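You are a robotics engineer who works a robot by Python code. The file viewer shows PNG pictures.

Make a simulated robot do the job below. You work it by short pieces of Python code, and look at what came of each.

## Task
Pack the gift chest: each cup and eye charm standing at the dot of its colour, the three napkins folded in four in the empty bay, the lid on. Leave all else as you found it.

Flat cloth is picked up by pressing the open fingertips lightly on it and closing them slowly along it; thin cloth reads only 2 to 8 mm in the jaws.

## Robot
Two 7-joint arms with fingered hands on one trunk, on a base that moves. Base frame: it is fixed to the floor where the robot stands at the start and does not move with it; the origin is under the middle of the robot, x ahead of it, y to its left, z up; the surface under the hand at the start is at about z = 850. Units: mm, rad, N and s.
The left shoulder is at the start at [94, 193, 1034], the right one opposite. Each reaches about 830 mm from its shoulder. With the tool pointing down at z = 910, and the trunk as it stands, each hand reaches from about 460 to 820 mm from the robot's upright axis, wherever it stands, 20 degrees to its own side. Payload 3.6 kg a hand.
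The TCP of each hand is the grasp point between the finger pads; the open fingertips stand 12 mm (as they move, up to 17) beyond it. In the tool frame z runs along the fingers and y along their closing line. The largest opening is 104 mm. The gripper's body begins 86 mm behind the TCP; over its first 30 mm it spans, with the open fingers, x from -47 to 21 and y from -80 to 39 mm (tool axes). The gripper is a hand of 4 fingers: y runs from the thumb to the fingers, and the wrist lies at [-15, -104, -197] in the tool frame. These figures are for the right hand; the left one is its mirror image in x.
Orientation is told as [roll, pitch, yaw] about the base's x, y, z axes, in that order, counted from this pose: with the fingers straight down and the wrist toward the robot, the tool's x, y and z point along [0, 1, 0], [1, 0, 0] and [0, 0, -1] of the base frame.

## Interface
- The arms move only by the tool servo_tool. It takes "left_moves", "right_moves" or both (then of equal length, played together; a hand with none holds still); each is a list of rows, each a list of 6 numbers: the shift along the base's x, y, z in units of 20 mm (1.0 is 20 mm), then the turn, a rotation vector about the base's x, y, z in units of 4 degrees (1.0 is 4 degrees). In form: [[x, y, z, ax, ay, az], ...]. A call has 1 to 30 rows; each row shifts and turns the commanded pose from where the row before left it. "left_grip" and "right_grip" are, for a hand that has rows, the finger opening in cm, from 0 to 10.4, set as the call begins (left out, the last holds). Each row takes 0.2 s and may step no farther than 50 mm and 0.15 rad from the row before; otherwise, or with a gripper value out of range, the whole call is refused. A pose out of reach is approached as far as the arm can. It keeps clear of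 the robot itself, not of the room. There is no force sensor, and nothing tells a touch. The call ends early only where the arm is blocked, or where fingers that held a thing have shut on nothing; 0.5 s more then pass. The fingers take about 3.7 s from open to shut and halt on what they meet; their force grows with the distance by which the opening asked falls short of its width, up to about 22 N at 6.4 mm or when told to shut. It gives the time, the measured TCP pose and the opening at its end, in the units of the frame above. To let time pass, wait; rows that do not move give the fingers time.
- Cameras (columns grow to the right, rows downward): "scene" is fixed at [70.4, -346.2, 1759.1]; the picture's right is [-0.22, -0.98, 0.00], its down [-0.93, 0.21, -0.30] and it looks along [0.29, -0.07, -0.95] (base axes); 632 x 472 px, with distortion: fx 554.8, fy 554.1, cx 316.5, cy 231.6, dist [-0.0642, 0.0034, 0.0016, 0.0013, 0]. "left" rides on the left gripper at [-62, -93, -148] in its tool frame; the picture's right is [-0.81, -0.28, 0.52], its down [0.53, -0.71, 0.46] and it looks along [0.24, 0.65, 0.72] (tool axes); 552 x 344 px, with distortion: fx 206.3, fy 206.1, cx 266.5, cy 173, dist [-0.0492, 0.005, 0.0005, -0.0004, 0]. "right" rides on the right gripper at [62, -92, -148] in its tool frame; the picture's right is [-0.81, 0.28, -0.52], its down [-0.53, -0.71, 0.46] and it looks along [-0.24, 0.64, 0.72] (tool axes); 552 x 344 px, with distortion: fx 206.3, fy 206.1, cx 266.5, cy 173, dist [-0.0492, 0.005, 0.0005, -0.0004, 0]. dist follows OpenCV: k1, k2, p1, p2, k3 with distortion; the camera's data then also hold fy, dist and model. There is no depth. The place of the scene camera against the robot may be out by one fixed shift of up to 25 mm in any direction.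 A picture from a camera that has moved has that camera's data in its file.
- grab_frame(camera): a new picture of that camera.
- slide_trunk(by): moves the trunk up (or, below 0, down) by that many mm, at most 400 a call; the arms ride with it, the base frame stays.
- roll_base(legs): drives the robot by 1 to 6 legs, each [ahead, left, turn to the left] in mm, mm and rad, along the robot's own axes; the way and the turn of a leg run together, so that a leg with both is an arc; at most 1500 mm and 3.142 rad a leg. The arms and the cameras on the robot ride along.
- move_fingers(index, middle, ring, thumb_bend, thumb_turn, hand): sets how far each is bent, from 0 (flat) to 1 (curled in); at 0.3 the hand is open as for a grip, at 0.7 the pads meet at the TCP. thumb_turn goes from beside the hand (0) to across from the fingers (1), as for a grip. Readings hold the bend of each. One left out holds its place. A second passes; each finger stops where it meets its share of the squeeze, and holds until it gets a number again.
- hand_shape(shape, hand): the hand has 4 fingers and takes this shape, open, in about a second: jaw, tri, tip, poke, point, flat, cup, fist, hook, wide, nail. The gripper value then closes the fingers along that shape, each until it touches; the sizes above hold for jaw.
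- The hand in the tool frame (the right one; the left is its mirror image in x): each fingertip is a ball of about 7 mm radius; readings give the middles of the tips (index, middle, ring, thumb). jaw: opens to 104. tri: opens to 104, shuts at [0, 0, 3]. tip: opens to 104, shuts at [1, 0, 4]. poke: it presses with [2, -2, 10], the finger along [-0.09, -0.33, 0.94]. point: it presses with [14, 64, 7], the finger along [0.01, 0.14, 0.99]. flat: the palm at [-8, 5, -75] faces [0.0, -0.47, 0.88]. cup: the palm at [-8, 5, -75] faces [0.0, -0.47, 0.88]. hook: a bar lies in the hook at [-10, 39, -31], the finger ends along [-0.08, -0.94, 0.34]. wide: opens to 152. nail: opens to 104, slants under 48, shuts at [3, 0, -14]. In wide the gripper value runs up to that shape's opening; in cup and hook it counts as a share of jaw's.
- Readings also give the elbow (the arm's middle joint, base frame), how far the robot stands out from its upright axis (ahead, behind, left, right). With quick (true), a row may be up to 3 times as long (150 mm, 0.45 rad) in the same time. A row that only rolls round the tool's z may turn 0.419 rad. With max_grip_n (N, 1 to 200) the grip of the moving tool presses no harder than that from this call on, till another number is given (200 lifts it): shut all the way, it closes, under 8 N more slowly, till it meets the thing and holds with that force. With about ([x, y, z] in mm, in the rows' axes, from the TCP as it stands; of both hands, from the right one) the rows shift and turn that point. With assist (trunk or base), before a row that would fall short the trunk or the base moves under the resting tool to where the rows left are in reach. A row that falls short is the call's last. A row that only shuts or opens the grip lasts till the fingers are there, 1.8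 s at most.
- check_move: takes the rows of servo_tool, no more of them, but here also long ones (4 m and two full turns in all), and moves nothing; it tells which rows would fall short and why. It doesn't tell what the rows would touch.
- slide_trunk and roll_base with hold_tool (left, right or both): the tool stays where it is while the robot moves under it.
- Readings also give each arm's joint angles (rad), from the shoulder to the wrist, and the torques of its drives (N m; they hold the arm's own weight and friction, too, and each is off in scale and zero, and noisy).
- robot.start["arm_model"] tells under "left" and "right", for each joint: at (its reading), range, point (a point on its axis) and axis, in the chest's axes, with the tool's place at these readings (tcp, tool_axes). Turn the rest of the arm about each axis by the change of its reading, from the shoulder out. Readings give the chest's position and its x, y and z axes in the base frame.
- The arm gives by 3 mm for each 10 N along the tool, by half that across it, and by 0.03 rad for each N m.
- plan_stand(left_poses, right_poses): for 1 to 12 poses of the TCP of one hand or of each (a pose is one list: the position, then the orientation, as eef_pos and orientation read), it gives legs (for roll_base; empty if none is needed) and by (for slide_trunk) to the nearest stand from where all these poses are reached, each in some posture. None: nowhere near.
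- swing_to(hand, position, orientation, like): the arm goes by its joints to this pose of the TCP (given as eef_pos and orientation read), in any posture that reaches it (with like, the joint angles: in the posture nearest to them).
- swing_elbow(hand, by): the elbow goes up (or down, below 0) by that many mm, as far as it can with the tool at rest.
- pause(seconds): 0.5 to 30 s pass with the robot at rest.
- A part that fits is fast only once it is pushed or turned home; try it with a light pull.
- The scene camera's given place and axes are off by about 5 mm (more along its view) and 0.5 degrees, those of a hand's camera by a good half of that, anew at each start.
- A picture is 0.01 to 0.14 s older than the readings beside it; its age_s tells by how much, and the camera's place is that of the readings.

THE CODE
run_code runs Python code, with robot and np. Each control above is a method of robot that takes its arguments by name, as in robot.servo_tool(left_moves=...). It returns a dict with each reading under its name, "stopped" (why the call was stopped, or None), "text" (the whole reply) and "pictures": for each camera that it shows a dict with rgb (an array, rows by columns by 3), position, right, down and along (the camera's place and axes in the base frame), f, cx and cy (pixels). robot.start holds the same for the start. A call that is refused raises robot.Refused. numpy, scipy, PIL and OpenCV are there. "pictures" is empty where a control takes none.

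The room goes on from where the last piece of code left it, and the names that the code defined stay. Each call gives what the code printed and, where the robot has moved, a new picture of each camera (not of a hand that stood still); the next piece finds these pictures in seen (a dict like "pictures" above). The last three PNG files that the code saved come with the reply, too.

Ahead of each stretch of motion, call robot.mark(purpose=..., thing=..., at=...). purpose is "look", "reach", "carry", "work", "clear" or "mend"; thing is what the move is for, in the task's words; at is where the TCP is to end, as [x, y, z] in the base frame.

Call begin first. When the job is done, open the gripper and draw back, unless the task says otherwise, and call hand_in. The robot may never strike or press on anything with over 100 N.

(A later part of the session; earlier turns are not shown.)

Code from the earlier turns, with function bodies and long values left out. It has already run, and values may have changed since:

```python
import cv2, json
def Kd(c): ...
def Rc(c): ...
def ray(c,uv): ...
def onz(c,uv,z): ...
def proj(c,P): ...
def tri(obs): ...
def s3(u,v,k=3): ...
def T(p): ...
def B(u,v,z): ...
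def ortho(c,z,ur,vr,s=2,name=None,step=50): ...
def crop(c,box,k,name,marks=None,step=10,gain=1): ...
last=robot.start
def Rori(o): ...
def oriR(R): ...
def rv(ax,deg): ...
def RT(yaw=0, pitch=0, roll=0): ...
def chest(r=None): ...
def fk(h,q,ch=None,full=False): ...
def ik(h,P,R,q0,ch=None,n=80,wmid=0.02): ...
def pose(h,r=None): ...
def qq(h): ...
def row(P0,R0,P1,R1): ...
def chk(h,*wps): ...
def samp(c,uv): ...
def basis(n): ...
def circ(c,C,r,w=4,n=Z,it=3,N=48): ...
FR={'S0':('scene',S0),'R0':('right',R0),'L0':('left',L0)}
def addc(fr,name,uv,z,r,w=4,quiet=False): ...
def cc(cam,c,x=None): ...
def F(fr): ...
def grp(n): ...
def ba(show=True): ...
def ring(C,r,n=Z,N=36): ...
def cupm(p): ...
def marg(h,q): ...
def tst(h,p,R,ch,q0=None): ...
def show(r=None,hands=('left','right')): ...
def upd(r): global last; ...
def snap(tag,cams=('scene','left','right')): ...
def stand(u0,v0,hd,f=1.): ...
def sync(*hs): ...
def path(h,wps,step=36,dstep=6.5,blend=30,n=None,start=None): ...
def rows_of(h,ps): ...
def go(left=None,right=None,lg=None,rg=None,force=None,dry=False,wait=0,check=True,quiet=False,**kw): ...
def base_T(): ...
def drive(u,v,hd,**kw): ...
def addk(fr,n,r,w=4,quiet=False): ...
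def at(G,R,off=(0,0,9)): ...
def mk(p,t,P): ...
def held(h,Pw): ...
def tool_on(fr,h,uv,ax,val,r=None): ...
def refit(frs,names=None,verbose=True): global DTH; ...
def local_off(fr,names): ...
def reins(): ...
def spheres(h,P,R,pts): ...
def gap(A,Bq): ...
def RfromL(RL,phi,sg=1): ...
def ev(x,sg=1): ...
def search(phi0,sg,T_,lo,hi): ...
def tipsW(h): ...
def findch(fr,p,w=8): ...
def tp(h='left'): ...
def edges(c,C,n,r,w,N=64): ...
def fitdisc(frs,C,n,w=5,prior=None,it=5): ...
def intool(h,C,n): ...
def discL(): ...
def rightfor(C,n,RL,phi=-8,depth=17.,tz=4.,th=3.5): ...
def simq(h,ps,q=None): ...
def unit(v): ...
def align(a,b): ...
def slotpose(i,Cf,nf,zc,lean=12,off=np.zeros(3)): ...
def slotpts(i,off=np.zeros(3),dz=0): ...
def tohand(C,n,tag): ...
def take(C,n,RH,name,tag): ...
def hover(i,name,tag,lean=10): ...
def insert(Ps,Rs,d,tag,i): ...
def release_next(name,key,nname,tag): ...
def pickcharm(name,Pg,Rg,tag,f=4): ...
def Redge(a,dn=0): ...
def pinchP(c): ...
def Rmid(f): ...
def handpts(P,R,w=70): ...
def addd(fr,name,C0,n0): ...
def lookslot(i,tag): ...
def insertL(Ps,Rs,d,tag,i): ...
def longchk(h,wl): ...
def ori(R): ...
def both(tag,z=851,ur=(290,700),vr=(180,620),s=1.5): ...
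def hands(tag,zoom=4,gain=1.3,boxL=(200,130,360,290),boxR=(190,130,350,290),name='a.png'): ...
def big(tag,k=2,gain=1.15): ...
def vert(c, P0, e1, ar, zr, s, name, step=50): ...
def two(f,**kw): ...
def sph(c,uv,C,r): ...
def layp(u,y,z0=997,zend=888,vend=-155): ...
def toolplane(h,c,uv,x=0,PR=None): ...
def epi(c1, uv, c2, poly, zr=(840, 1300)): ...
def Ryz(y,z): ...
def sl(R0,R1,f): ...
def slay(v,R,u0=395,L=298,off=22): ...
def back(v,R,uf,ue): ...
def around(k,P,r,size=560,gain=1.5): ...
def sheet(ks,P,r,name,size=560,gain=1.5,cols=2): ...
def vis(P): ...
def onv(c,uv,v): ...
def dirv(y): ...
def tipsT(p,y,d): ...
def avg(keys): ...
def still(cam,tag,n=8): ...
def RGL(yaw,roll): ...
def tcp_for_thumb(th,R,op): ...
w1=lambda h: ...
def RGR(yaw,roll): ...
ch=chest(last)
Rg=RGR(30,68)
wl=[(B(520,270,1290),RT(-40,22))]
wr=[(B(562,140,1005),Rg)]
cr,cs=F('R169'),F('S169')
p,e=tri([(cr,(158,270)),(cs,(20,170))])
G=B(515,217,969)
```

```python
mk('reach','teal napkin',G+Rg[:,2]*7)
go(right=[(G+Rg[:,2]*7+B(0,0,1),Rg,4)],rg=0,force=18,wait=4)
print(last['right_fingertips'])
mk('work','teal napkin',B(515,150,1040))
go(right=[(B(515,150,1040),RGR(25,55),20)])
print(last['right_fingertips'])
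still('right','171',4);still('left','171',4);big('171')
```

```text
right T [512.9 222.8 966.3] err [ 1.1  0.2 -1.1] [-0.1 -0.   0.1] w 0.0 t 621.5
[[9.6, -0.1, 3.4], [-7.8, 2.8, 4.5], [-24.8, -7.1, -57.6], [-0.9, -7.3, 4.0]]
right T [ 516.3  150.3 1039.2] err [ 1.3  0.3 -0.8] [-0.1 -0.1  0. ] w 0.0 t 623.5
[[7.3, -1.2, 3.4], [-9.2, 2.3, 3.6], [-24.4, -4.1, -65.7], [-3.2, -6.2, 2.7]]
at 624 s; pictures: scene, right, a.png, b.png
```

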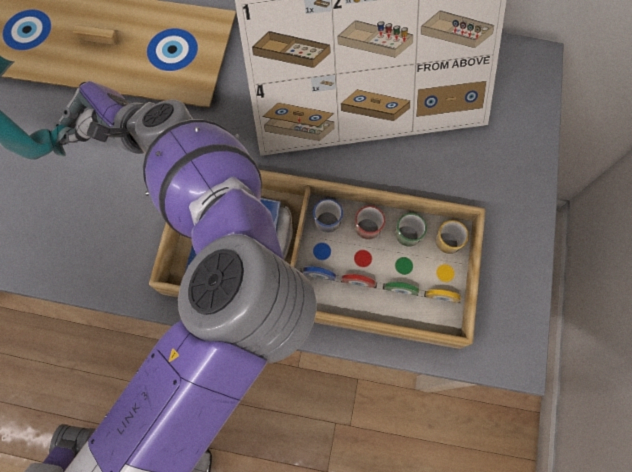

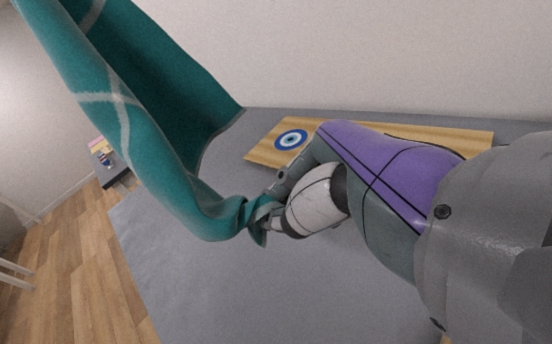

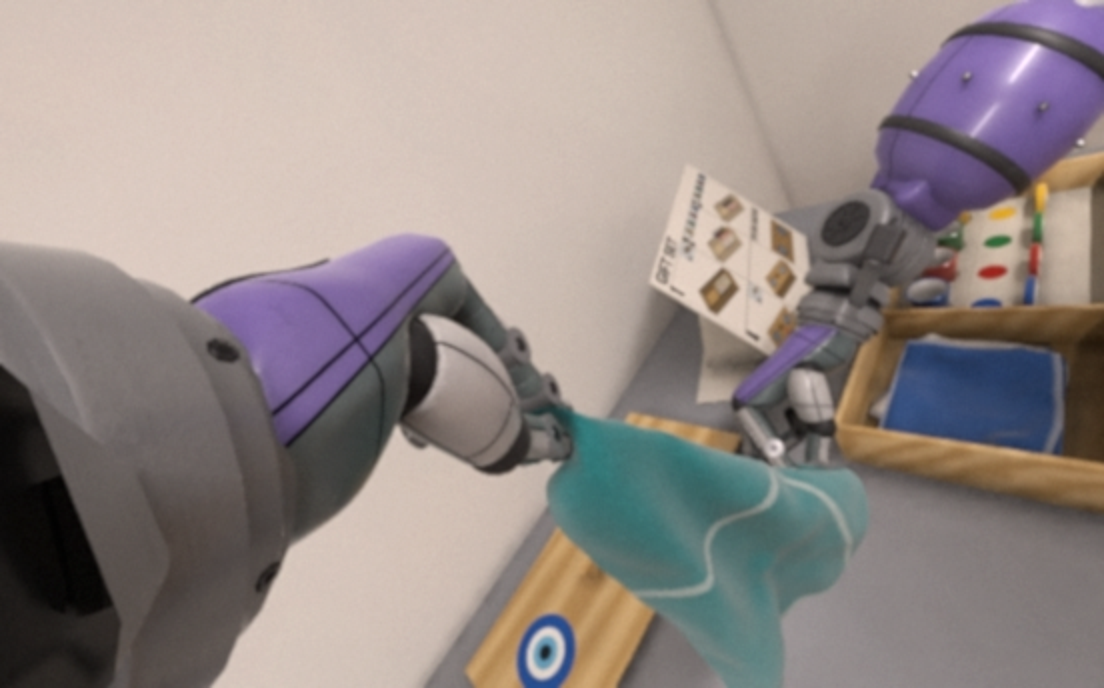

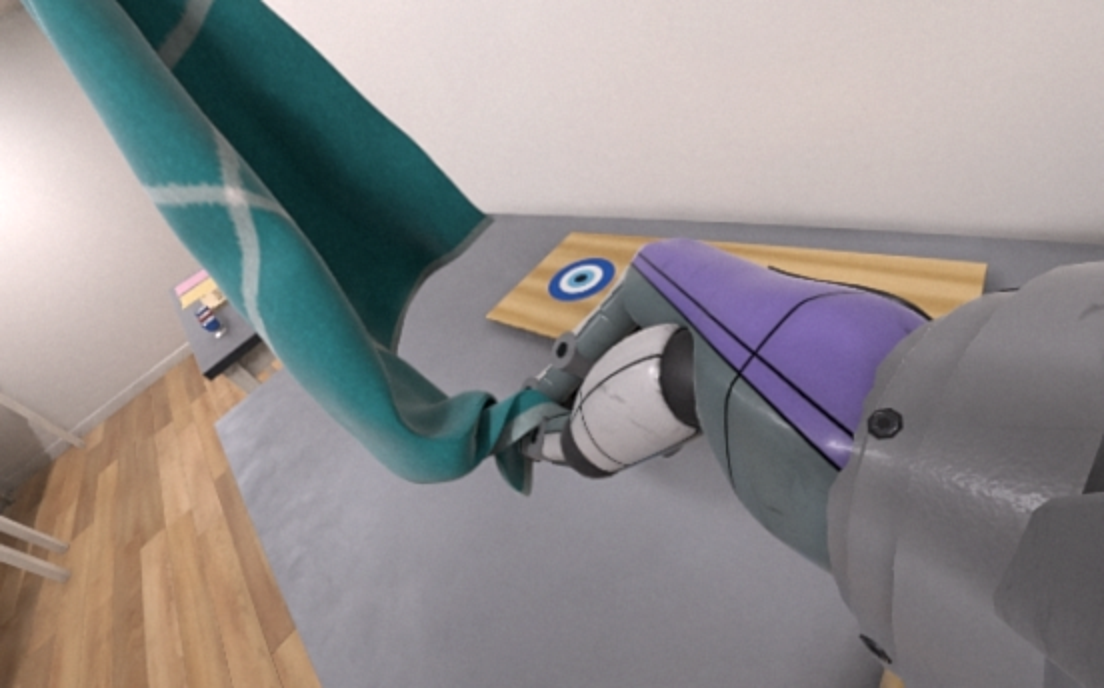

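```python
wr=[(B(515,130,1130),RGR(15,35)),(B(510,140,1230),RT(10,12))]
wl=[(B(515,350,1255),RT(-30,18)),(B(505,395,1160),RT(-25,18))]
go(left=wl,right=wr,dry=True)
mk('work','teal napkin',B(510,140,1230))
go(left=wl,right=wr,step=22,wait=2)
print(last['left_fingertips'],last['right_fingertips'])
still('right','172',4);still('left','172',4);snap('172',('scene',));big('172')
```

```text
11 rows: right hand would fall short: row 5, 6, 7, 8, 9, 10 (row 5: joint 3, 7 at its end (1 is at the shoulder); short by 21.0 mm and 0.122 rad; another posture of the arm reaches the last pose; with assist the robot looks for a place from which the rows are in reach)
left fingertips at the last pose, as now bent (base frame): [[617.0, 157.0, 1157.0], [627.0, 168.0, 1158.0], [624.0, 197.0, 1222.0], [614.0, 168.0, 1153.0]]
right fingertips at the last pose, as now bent (base frame): [[526.0, -66.0, 1226.0], [526.0, -83.0, 1226.0], [502.0, -94.0, 1293.0], [519.0, -76.0, 1225.0]]
NOT MOVED right hand would fall short: row 5, 6, 7, 8, 9, 10, 11 (row 5: joint 3, 7 at its end (1 is at the shoulder); short by 7.0 mm and 0.035 rad; another posture of the arm reaches the last pose; with assist the robot looks for a place from which the rows are in reach)
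left fingertips at the last pose, as now bent (base frame): [[617.0, 157.0, 1157.0], [627.0, 168.0, 1158.0], [624.0, 197.0, 1221.0], [614.0, 168.0, 1153.0]]
right fingertips at the last pose, as now bent (base frame): [[526.0, -66.0, 1226.0], [526.0, -83.0, 1225.0], [502.0, -94.0, 1293.0], [519.0, -76.0, 1225.0]]
Traceback (most recent call last):
  File "code231", line 5, in <module>
    go(left=wl,right=wr,step=22,wait=2)
    ~~^^^^^^^^^^^^^^^^^^^^^^^^^^^^^^^^^
  File "code11", line 40, in go
    if 'fall short' in c['text'] and 'would fall short' in c['text']: print('NOT MOVED',c['text']);raise RuntimeError('short')
                                                                                                   ^^^^^^^^^^^^^^^^^^^^^^^^^^^
RuntimeError: short
at 625 s; pictures: scene
```

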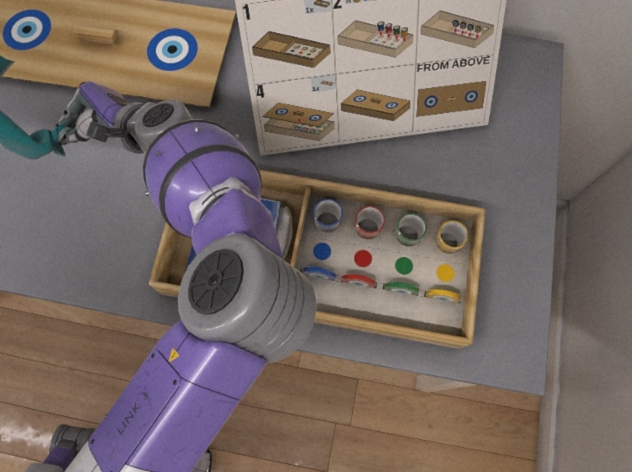

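```python
show()
print([(np.round(j['range'],2).tolist()) for j in robot.start['arm_model']['right']['joints']] if isinstance(robot.start['arm_model']['right'],dict) and 'joints' in robot.start['arm_model']['right'] else robot.start['arm_model']['right'].keys())
tests={
'a':[(B(515,140,1090),RGR(40,30)),(B(510,140,1160),RT(40,0)),(B(510,140,1230),RT(10,12))],
'b':[(B(515,130,1090),RGR(-5,55)),(B(510,130,1160),RGR(-5,25)),(B(510,140,1230),RT(10,12))],
'c':[(B(515,130,1090),RGR(-20,55)),(B(510,130,1160),RT(15,30)),(B(510,140,1230),RT(10,12))],
'd':[(B(515,130,1130),RGR(25,55)),(B(510,140,1230),RGR(20,50))],
'e':[(B(515,130,1090),RT(55,40)),(B(510,140,1230),RT(10,12))],
}
for k,w in tests.items(): print(k,longchk('right',w)[:200])
```

```text
t 623.5 stopped None
left T [ 521.9  269.8 1290.4] rpyT [ -0.  -22.1 -40. ] w 0.0 tri q [2.244, 0.897, -1.178, 1.625, 1.677, -1.115, 0.108] elbT [ 216.1  545.7 1273. ]
   bend [0.71, 0.72, 1.0, 0.7, 1.0] tips [[-6.7, -0.4, 3.1], [8.0, -1.8, 2.3], [25.3, -5.8, -65.8], [-1.3, -12.0, 3.8]]
right T [ 516.3  150.3 1039.2] rpyT [54.9 -0.1 25. ] w 0.0 tri q [2.285, 0.536, -2.276, 1.471, 0.288, 0.438, 2.557] elbT [ 288.7 -206.3 1271. ]
   bend [0.71, 0.71, 1.0, 0.7, 1.0] tips [[7.3, -1.2, 3.4], [-9.2, 2.3, 3.6], [-24.4, -4.1, -65.7], [-3.2, -6.2, 2.7]]
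dict_keys(['at', 'range', 'point', 'axis', 'slides', 'tcp', 'tool_axes'])
a right hand would fall short: row 3 (row 3: joint 1, 3, 7 at its end (1 is at the shoulder); short by 69.0 mm and 0.559 rad; another posture of the arm reaches the last pose; with assist the robot look
b every row is in reach
c every row is in reach
d every row is in reach
e every row is in reach
at 625 s; pictures: scene
```

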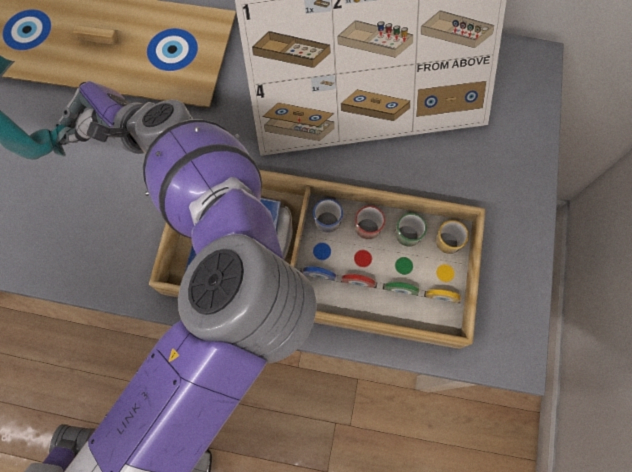

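```python
print(np.round(robot.start['arm_model']['right']['range'],2).tolist())
for k in 'bc':
    ps=path('right',tests[k],step=24)
    print(k,len(ps));
    for o in simq('right',ps)[::2]: print('  ',o)
    print(go(left=wl,right=tests[k],step=24,dry=True)['text'][:10])
```

```text
[[-1.15, 2.97], [-0.4, 2.57], [-2.57, 2.57], [0.03, 2.51], [-2.86, 2.86], [-2.01, 2.01], [-3.0, 3.0]]
b 16
   ([2.3, 0.57, -2.26, 1.54, 0.26, 0.36, 2.6], np.float64(0.0), [283.0, -216.0, 1275.0])
   ([2.39, 0.65, -2.28, 1.75, 0.42, 0.07, 2.56], np.float64(0.0), [265.0, -236.0, 1294.0])
   ([2.37, 0.74, -2.13, 1.92, 0.61, -0.29, 2.43], np.float64(0.0), [251.0, -259.0, 1286.0])
   ([2.54, 0.67, -2.16, 1.94, 0.99, -0.45, 2.14], np.float64(0.0), [246.0, -242.0, 1330.0])
   ([2.62, 0.6, -2.08, 1.88, 1.35, -0.68, 1.78], np.float64(0.0), [245.0, -220.0, 1358.0])
   ([2.6, 0.53, -1.92, 1.79, 1.44, -0.95, 1.57], np.float64(0.0), [254.0, -201.0, 1363.0])
   ([2.58, 0.49, -1.78, 1.75, 1.39, -1.12, 1.4], np.float64(0.0), [260.0, -186.0, 1364.0])
   ([2.56, 0.43, -1.68, 1.71, 1.33, -1.26, 1.24], np.float64(0.0), [266.0, -171.0, 1365.0])
16 rows: every row is in reach
left fingertips at the last pose, as now bent (base frame): [[617.0, 157.0, 1157.0], [627.0, 168.0, 1158.0], [624.0, 197.0, 1222.0], [614.0, 169.0, 1153.0]]
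right fingertips at the last pose, as now bent (base frame): [[527.0, -66.0, 1226.0], [526.0, -83.0, 1225.0], [502.0, -94.0, 1293.0], [519.0, -76.0, 1225.0]]
every row 
c 21
   ([2.3, 0.57, -2.26, 1.54, 0.26, 0.35, 2.6], np.float64(0.0), [283.0, -216.0, 1273.0])
   ([2.36, 0.65, -2.25, 1.75, 0.42, 0.03, 2.54], np.float64(0.0), [268.0, -237.0, 1286.0])
   ([2.28, 0.75, -2.05, 1.93, 0.57, -0.36, 2.42], np.float64(0.0), [256.0, -260.0, 1265.0])
   ([2.1, 0.78, -1.77, 2.06, 0.54, -0.77, 2.45], np.float64(0.0), [257.0, -266.0, 1229.0])
   ([2.07, 0.76, -1.66, 2.09, 0.58, -0.95, 2.28], np.float64(0.0), [262.0, -260.0, 1226.0])
   ([2.09, 0.73, -1.6, 2.09, 0.62, -1.05, 2.04], np.float64(0.0), [268.0, -251.0, 1231.0])
   ([2.11, 0.69, -1.56, 2.09, 0.64, -1.14, 1.82], np.float64(0.0), [274.0, -241.0, 1238.0])
   ([2.13, 0.65, -1.53, 2.09, 0.64, -1.22, 1.61], np.float64(0.0), [280.0, -231.0, 1247.0])
   ([2.17, 0.6, -1.52, 2.09, 0.64, -1.29, 1.41], np.float64(0.0), [285.0, -219.0, 1258.0])
   ([2.26, 0.5, -1.41, 1.89, 0.96, -1.41, 1.23], np.float64(0.0), [292.0, -189.0, 1290.0])
   ([2.31, 0.41, -1.35, 1.71, 1.13, -1.51, 1.12], np.float64(0.0), [296.0, -164.0, 1309.0])
21 rows: every row is in reach
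left fingertips at the last pose, as now bent (base frame): [[617.0, 156.0, 1157.0], [627.0, 167.0, 1158.0], [624.0, 196.0, 1222.0], [614.0, 168.0, 1153.0]]
right fingertips at the last pose, as now bent (base frame): [[526.0, -66.0, 1226.0], [526.0, -83.0, 1226.0], [502.0, -94.0, 1293.0], [519.0, -76.0, 1225.0]]
every row
at 625 s; pictures: scene
```

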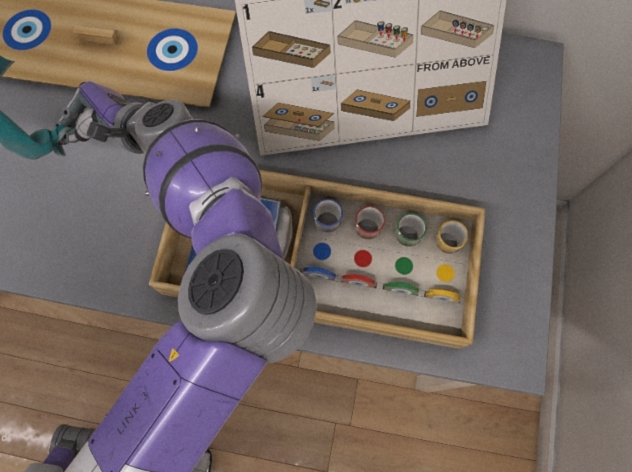

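```python
mk('work','teal napkin',B(510,140,1230))
go(left=wl,right=tests['b'],step=24,wait=2)
show()
still('right','172',4);still('left','172',4);snap('172',('scene',));big('172')
```

```text
left T [ 506.6  394.8 1160.8] err [ 1.6 -0.2  0.8] [ 0.2 -0.  -0.2] w 0.0 t 628.2
right T [ 511.2  140.4 1229.6] err [ 1.2  0.4 -0.4] [0.  0.  0.1] w 0.0 t 628.2
t 628.2 stopped None
left T [ 506.6  394.8 1160.8] rpyT [  0.2 -17.9 -25.3] w 0.0 tri q [2.066, 1.271, -1.304, 1.862, 1.522, -0.937, 0.194] elbT [ 127.2  607.5 1225. ]
   bend [0.71, 0.72, 1.0, 0.7, 1.0] tips [[-6.7, -0.4, 3.1], [8.0, -1.8, 2.3], [25.3, -5.8, -65.8], [-1.3, -12.0, 3.8]]
right T [ 511.2  140.4 1229.6] rpyT [  0.  -12.   10.1] w 0.0 tri q [2.779, 0.372, -1.946, 1.7, 1.48, -1.059, 1.239] elbT [ 236.9 -154.6 1413. ]
   bend [0.71, 0.71, 1.0, 0.7, 1.0] tips [[7.3, -1.2, 3.4], [-8.6, 1.8, 3.7], [-24.4, -4.1, -65.7], [-1.5, -6.5, 2.3]]
at 629 s; pictures: scene, right, left, a.png, b.png
```

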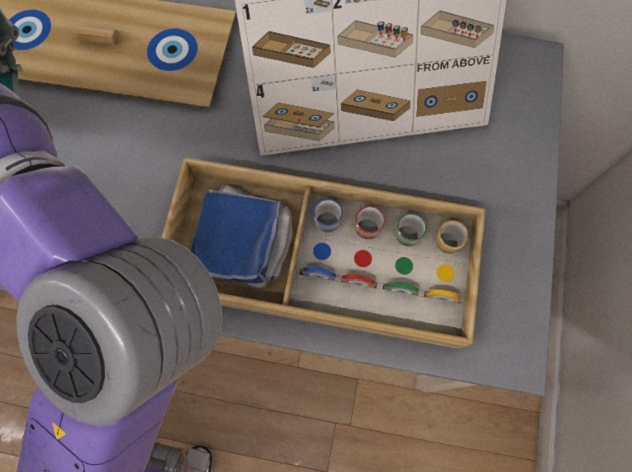

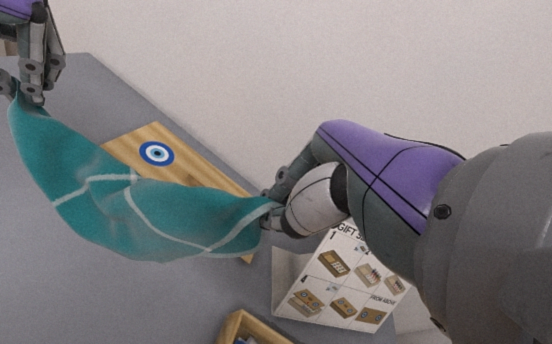

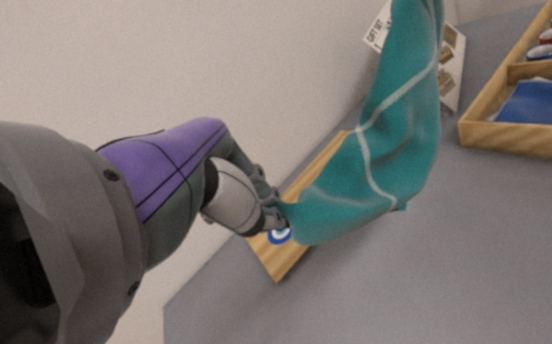

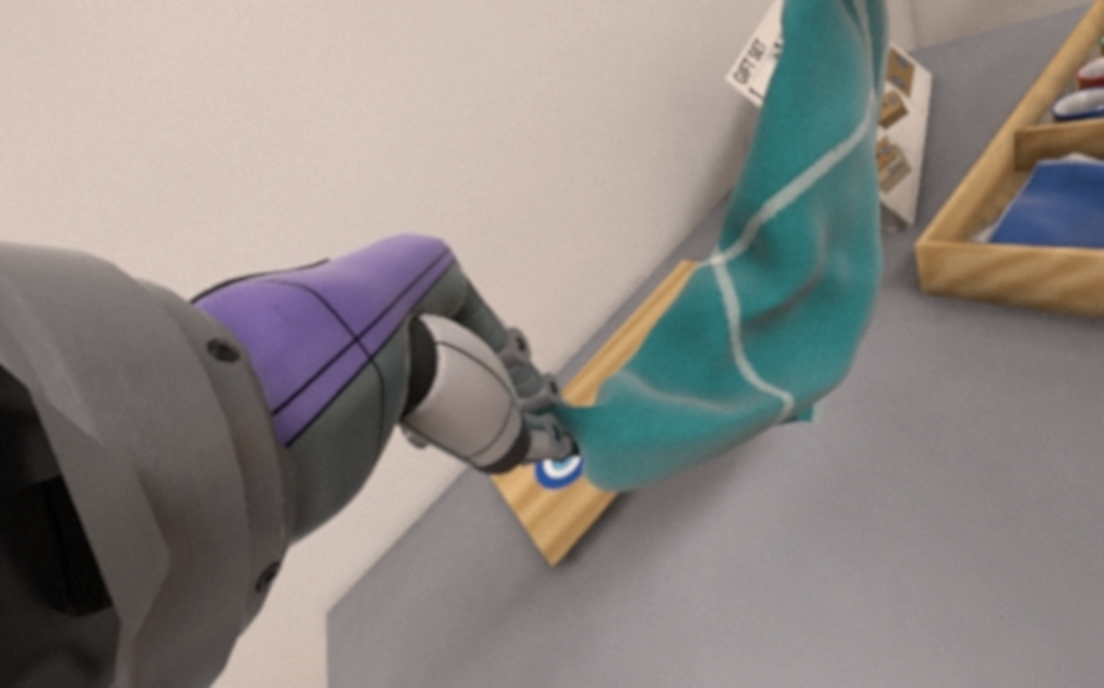

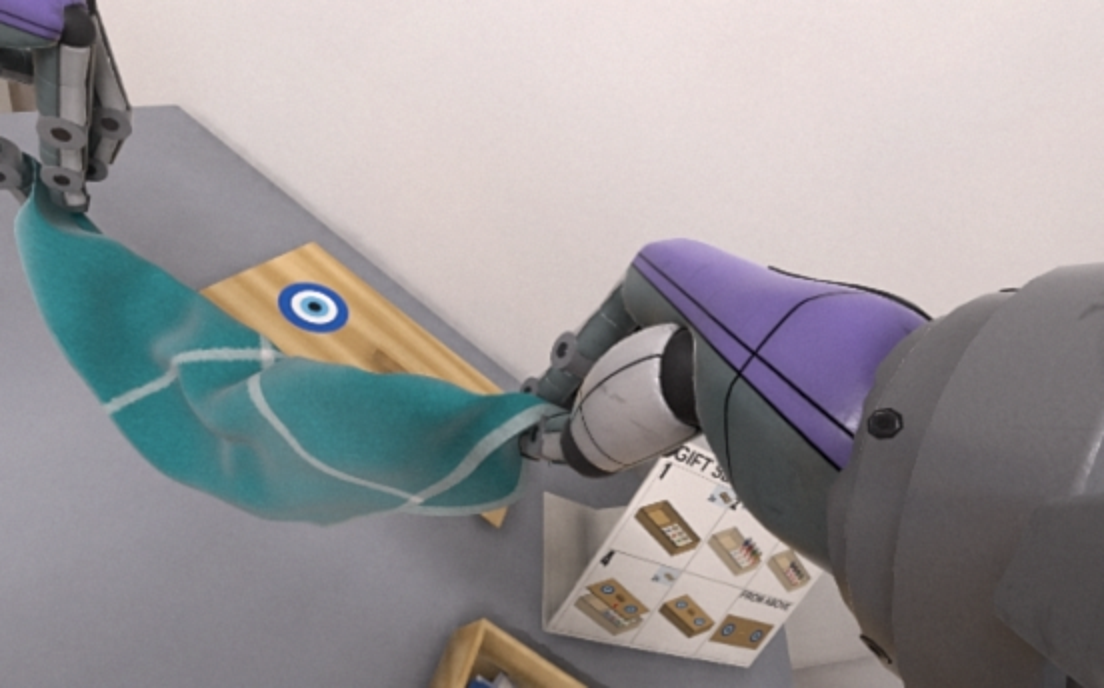

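```python
mk('clear','teal napkin',B(440,380,1060))
go(left=[(B(505,290,1035),RT(-28,20))],right=[(B(520,175,1275),RT(10,15))],step=24,quiet=True)
go(left=[(B(503,296,1038),RT(-28,20),3),(B(440,380,1065),RT(-30,25),22)],lg=28,blend=4,wait=6)
print(last['right_fingertips'])
still('right','173',3);still('left','173',3)
print(still('right','173',5),still('left','173',5));snap('173',('scene',));big('173')
```

```text
left T [ 442.3  379.9 1065.5] err [ 2.3 -0.1  0.5] [ 0.   0.  -0.2] w 26.2 t 634.7
[[7.3, -1.2, 3.4], [-8.6, 1.8, 3.7], [-24.4, -4.1, -65.7], [-1.5, -6.5, 2.3]]
5.35888407229668 3.722774291585358
at 636 s; pictures: scene, right, left, a.png, b.png
```

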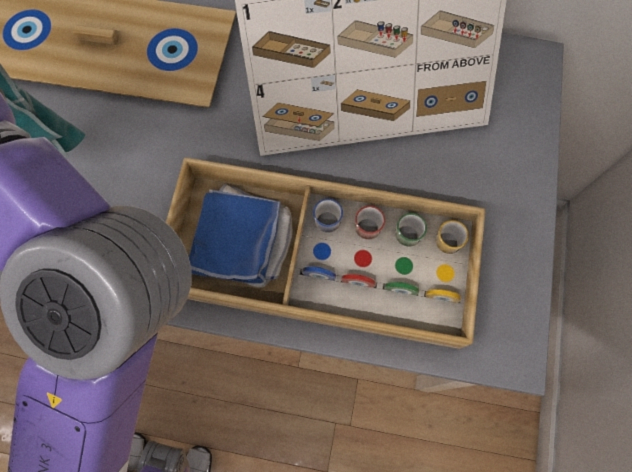

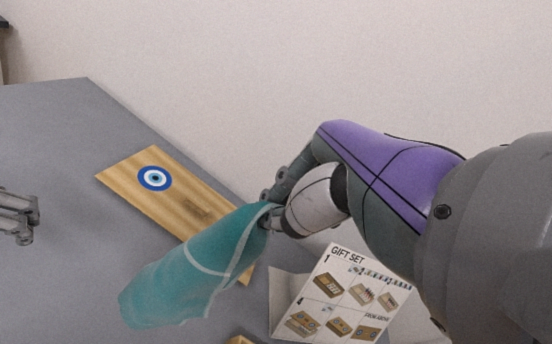

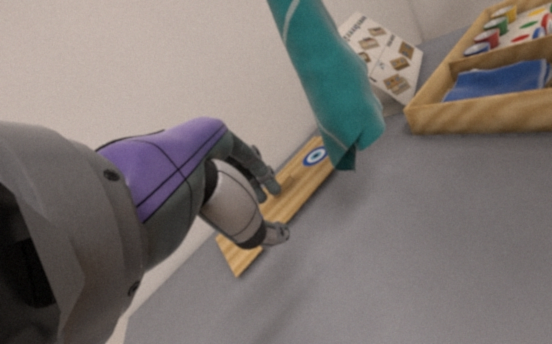

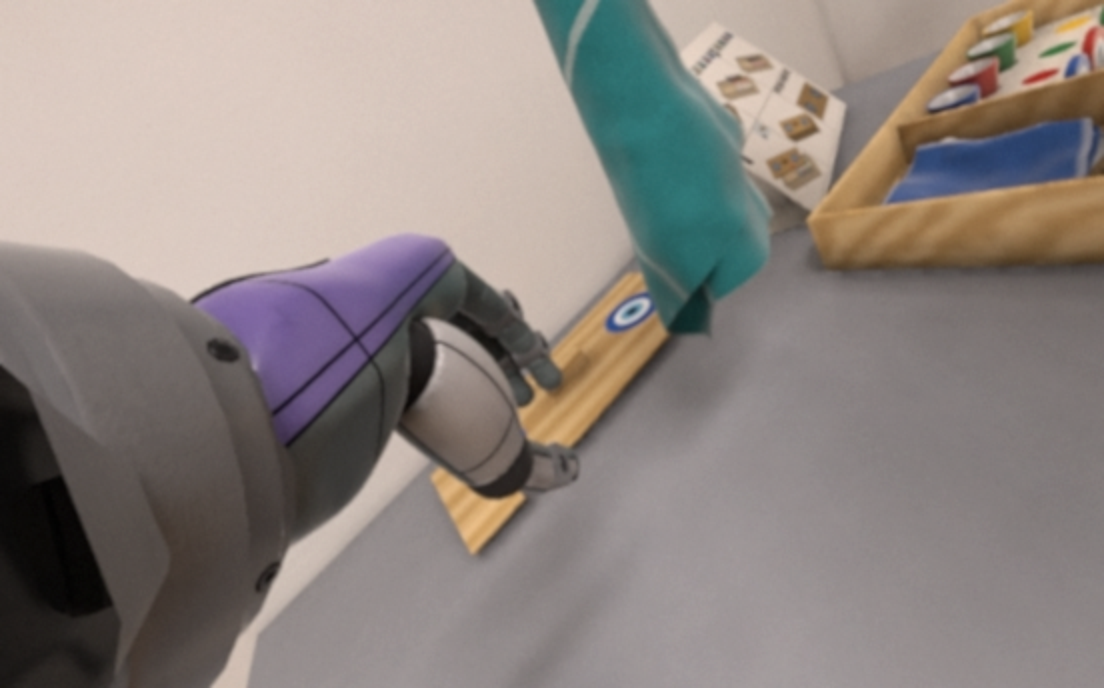

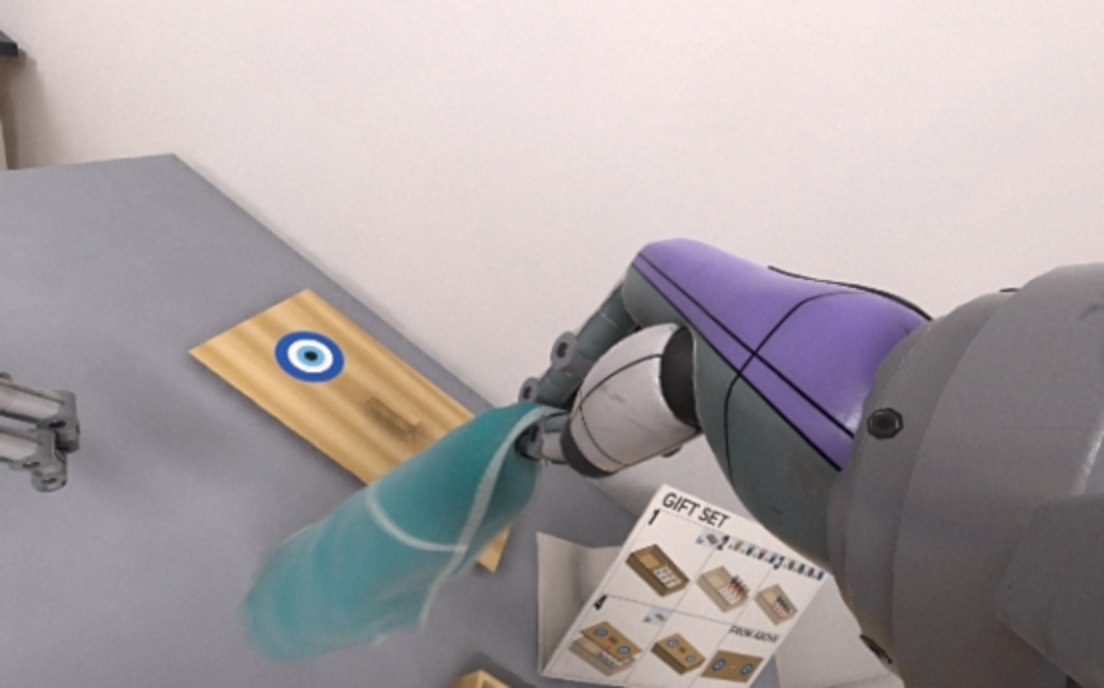

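```python
print(still('right','174',8),still('left','174',8),still('scene','174',6))
def sharp(k,a=1.0):
    im=FR[k][1]['rgb'].astype(float);c=dict(FR[k][1]);c['rgb']=np.clip(im+a*(im-cv2.GaussianBlur(im,(0,0),1.2)),0,255).astype('u1');return c
crop(sharp('L174'),(260,0,400,180),6,'a.png',step=10,gain=1.5)
crop(sharp('R174',.5),(110,190,290,344),6,'b.png',step=10,gain=1.2)
crop(sharp('S174',.5),(0,55,110,165),9,'c.png',step=10,gain=1.6)
```

```text
2.784788244834195 5.362430420827768 1.7911205728318746
at 638 s; pictures: a.png, b.png, c.png
```

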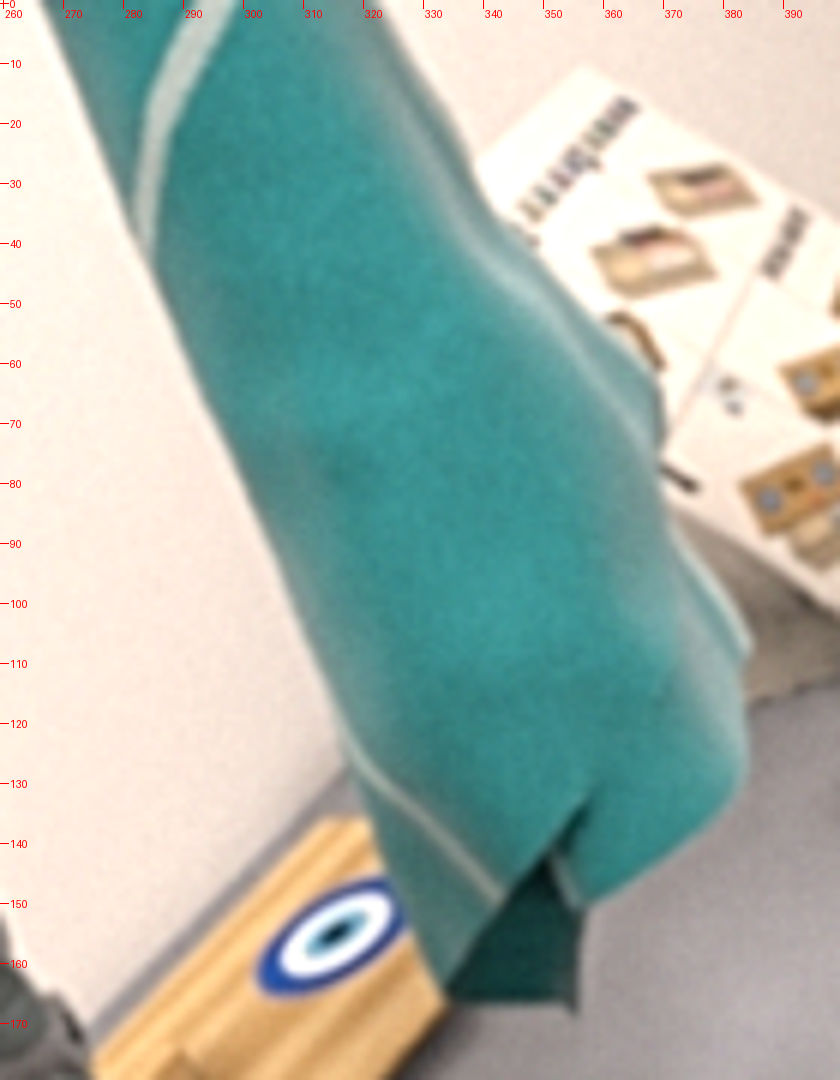

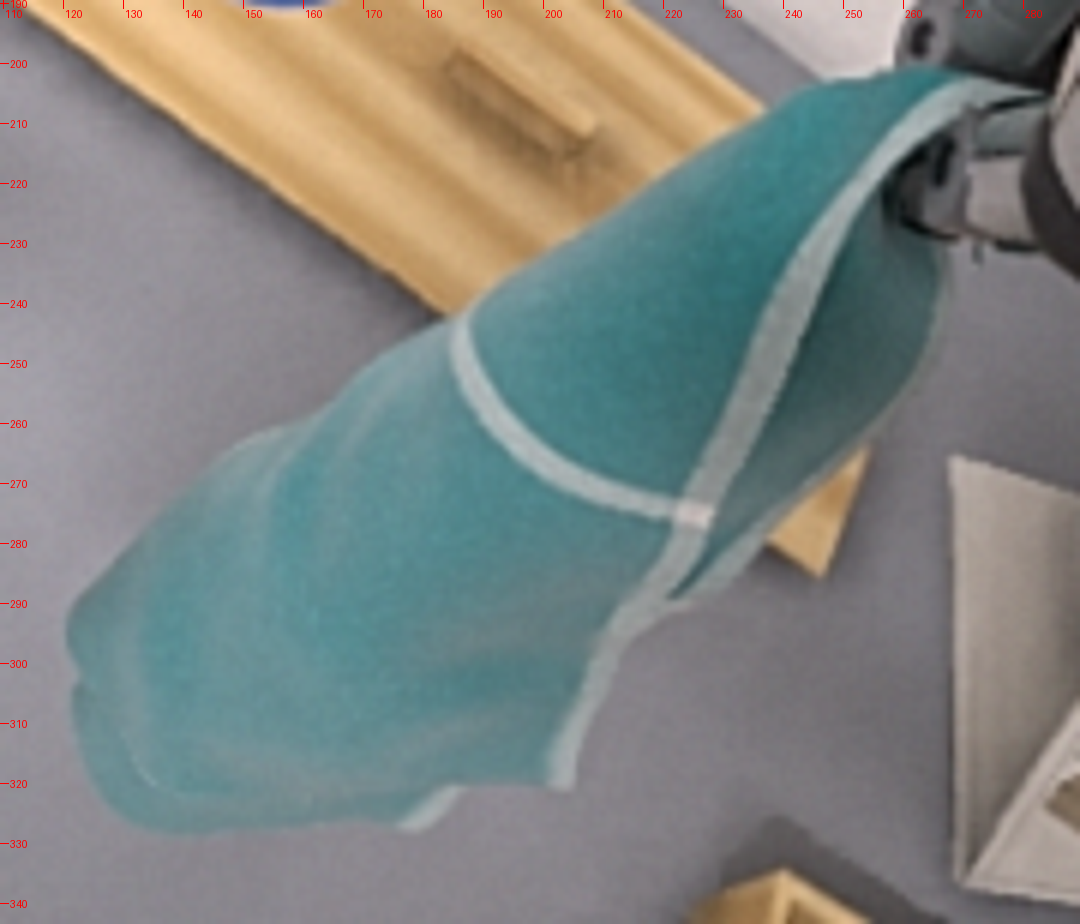

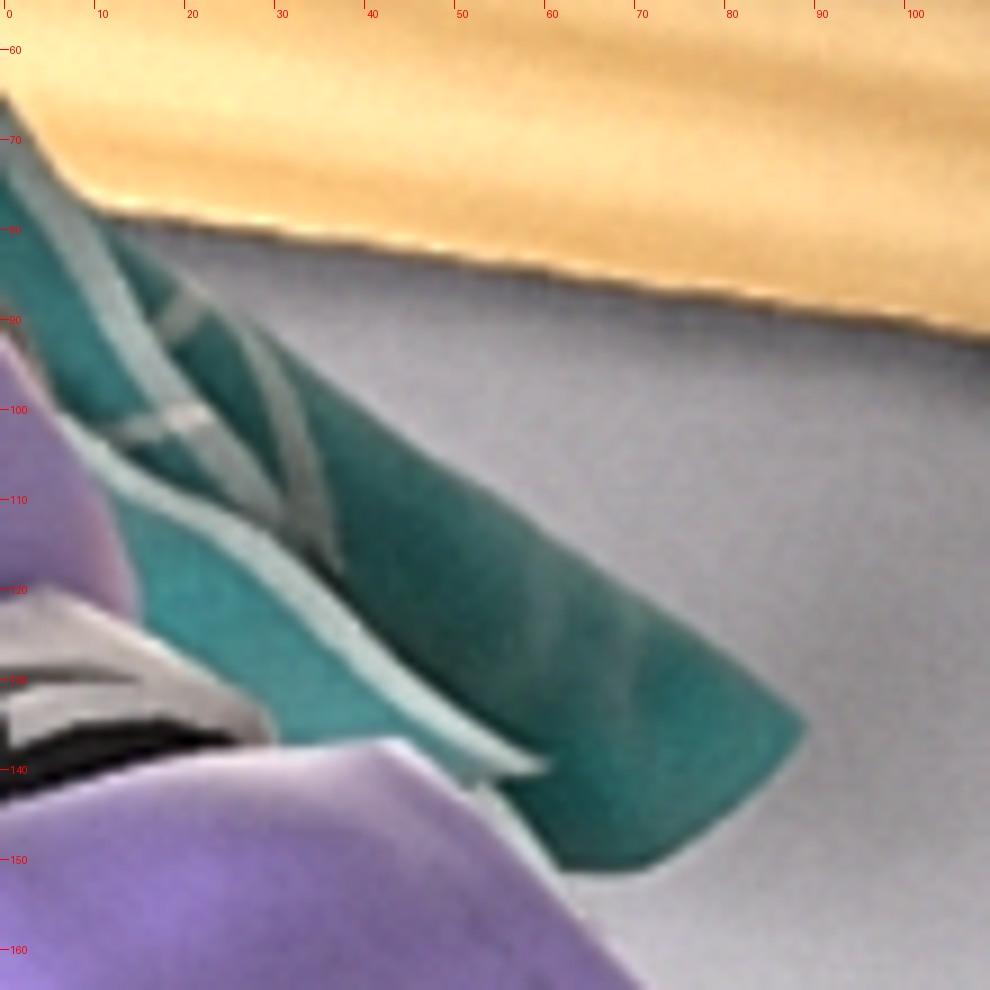

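```python
cl,cr,cs=F('L174'),F('R174'),F('S174')
for nm,obs in [('outer corner',[(cr,(204,321)),(cs,(60.5,140)),(cl,(370,71))]),('outer corner rs',[(cr,(204,321)),(cs,(60.5,140))]),('2nd',[(cr,(177,328)),(cl,(384,108))]),('lowest',[(cl,(355,168)),(cs,(89,134))]),('2nd b',[(cr,(177,328)),(cs,(62,151))])]:
    p,e=tri(obs);print(nm,T(p),e)
hemS=[(6,101),(14,108),(27,114),(35,122),(44,131),(60,140)]
for uv in [(226,275),(220,287),(212,295),(207,307)]:
    p,e,q=epi(cr,uv,cs,hemS);print('hem',uv,T(p),e,q)
print([T(onz(cs,(20,101),z)).round() for z in (1100,1130,1160)])
print(last["right joints allow a turn about the tool's z of"])
ch=chest(last)
for y in (-60,-45,60,100,130,150,170):
    print(y,[tst('right',B(u,v,1275),RT(y,0),ch,qq('right')) for u,v in ((520,175),(480,100),(470,250))])
```

```text
outer corner [ 495.   129.9 1069. ] [1.3, 1.1, 1.5]
outer corner rs [ 493.3  128.9 1071.4] [0.8, 0.6]
2nd [ 487.4  146.  1013.9] [0.5, 0.5]
lowest [577.3 178.6 908.8] [1.5, 1.7]
2nd b [ 488.6  147.  1027. ] [4.5, 3.6]
hem (226, 275) [ 507.3  157.7 1175.1] 14.2 [ 7.4 86.9]
hem (220, 287) [ 495.2  156.5 1170.1] 3.5 [ 6.8 97.6]
hem (212, 295) [ 491.6  155.9 1152.6] 0.1 [ 13.2 107.5]
hem (207, 307) [ 493.2  145.3 1115.8] 0.1 [ 34.9 121.9]
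[array([ 528.,  188., 1100.]), array([ 513.,  167., 1130.]), array([ 498.,  145., 1160.])]
[1.571, -1.745]
-60 ['X 60', 'ok 0.14/j1 q4=1.11 ez1431', 'X 116']
-45 ['ok 0.16/j2 q4=0.71 ez1393', 'ok 0.18/j6 q4=1.27 ez1424', 'X 22']
60 ['ok 0.48/j6 q4=1.00 ez1310', 'ok 0.44/j6 q4=1.35 ez1297', 'ok 0.47/j2 q4=1.12 ez1317']
100 ['X 9', 'ok 0.28/j6 q4=0.88 ez1328', 'ok 0.24/j2 q4=0.50 ez1331']
130 ['X 40', 'X 31', 'X 34']
150 ['X 46', 'X 47', 'X 41']
170 ['X 46', 'X 63', 'X 23']
at 638 s; pictures: none, as the robot has not moved
```

```python
still('right','174',20);still('left','174',16)
def enh(k,box,z,name):
    im=FR[k][1]['rgb'].astype(float);g=im.mean(2);hp=cv2.GaussianBlur(g,(0,0),.6)-cv2.GaussianBlur(g,(0,0),3)
    c=dict(FR[k][1]);c['rgb']=np.clip(im+5*hp[...,None],0,255).astype('u1');crop(c,box,z,name,step=10)
enh('R174',(110,250,240,344),9,'b.png');enh('L174',(300,40,400,180),8,'a.png')
for a,b in [((357,133),(133,312)),((342,149),(122,298)),((333,165),(121,293)),((355,151),(123,315)),((383,130),(150,328))]:
    p,e=tri([(cl,a),(cr,b)]);print(a,b,T(p),e)
for P in [(494,129,1070),(487,146,1014)]: print(proj(cl,B(*P)).round(),proj(cr,B(*P)).round(),proj(cs,B(*P)).round())
```

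```text
(357, 133) (133, 312) [ 476.   215.9 1024.4] [5.0, 5.0]
(342, 149) (122, 298) [ 484.4  241.3 1018.4] [5.9, 5.8]
(333, 165) (121, 293) [ 496.6  252.5 1000. ] [9.3, 9.0]
(355, 151) (123, 315) [ 474.9  227.7 1005.1] [8.7, 8.6]
(383, 130) (150, 328) [474.7 178.8 998.4] [1.6, 1.7]
[372.  69.] [203. 321.] [ 61. 139.]
[385. 108.] [177. 328.] [ 65. 159.]
at 638 s; pictures: b.png, a.png
```

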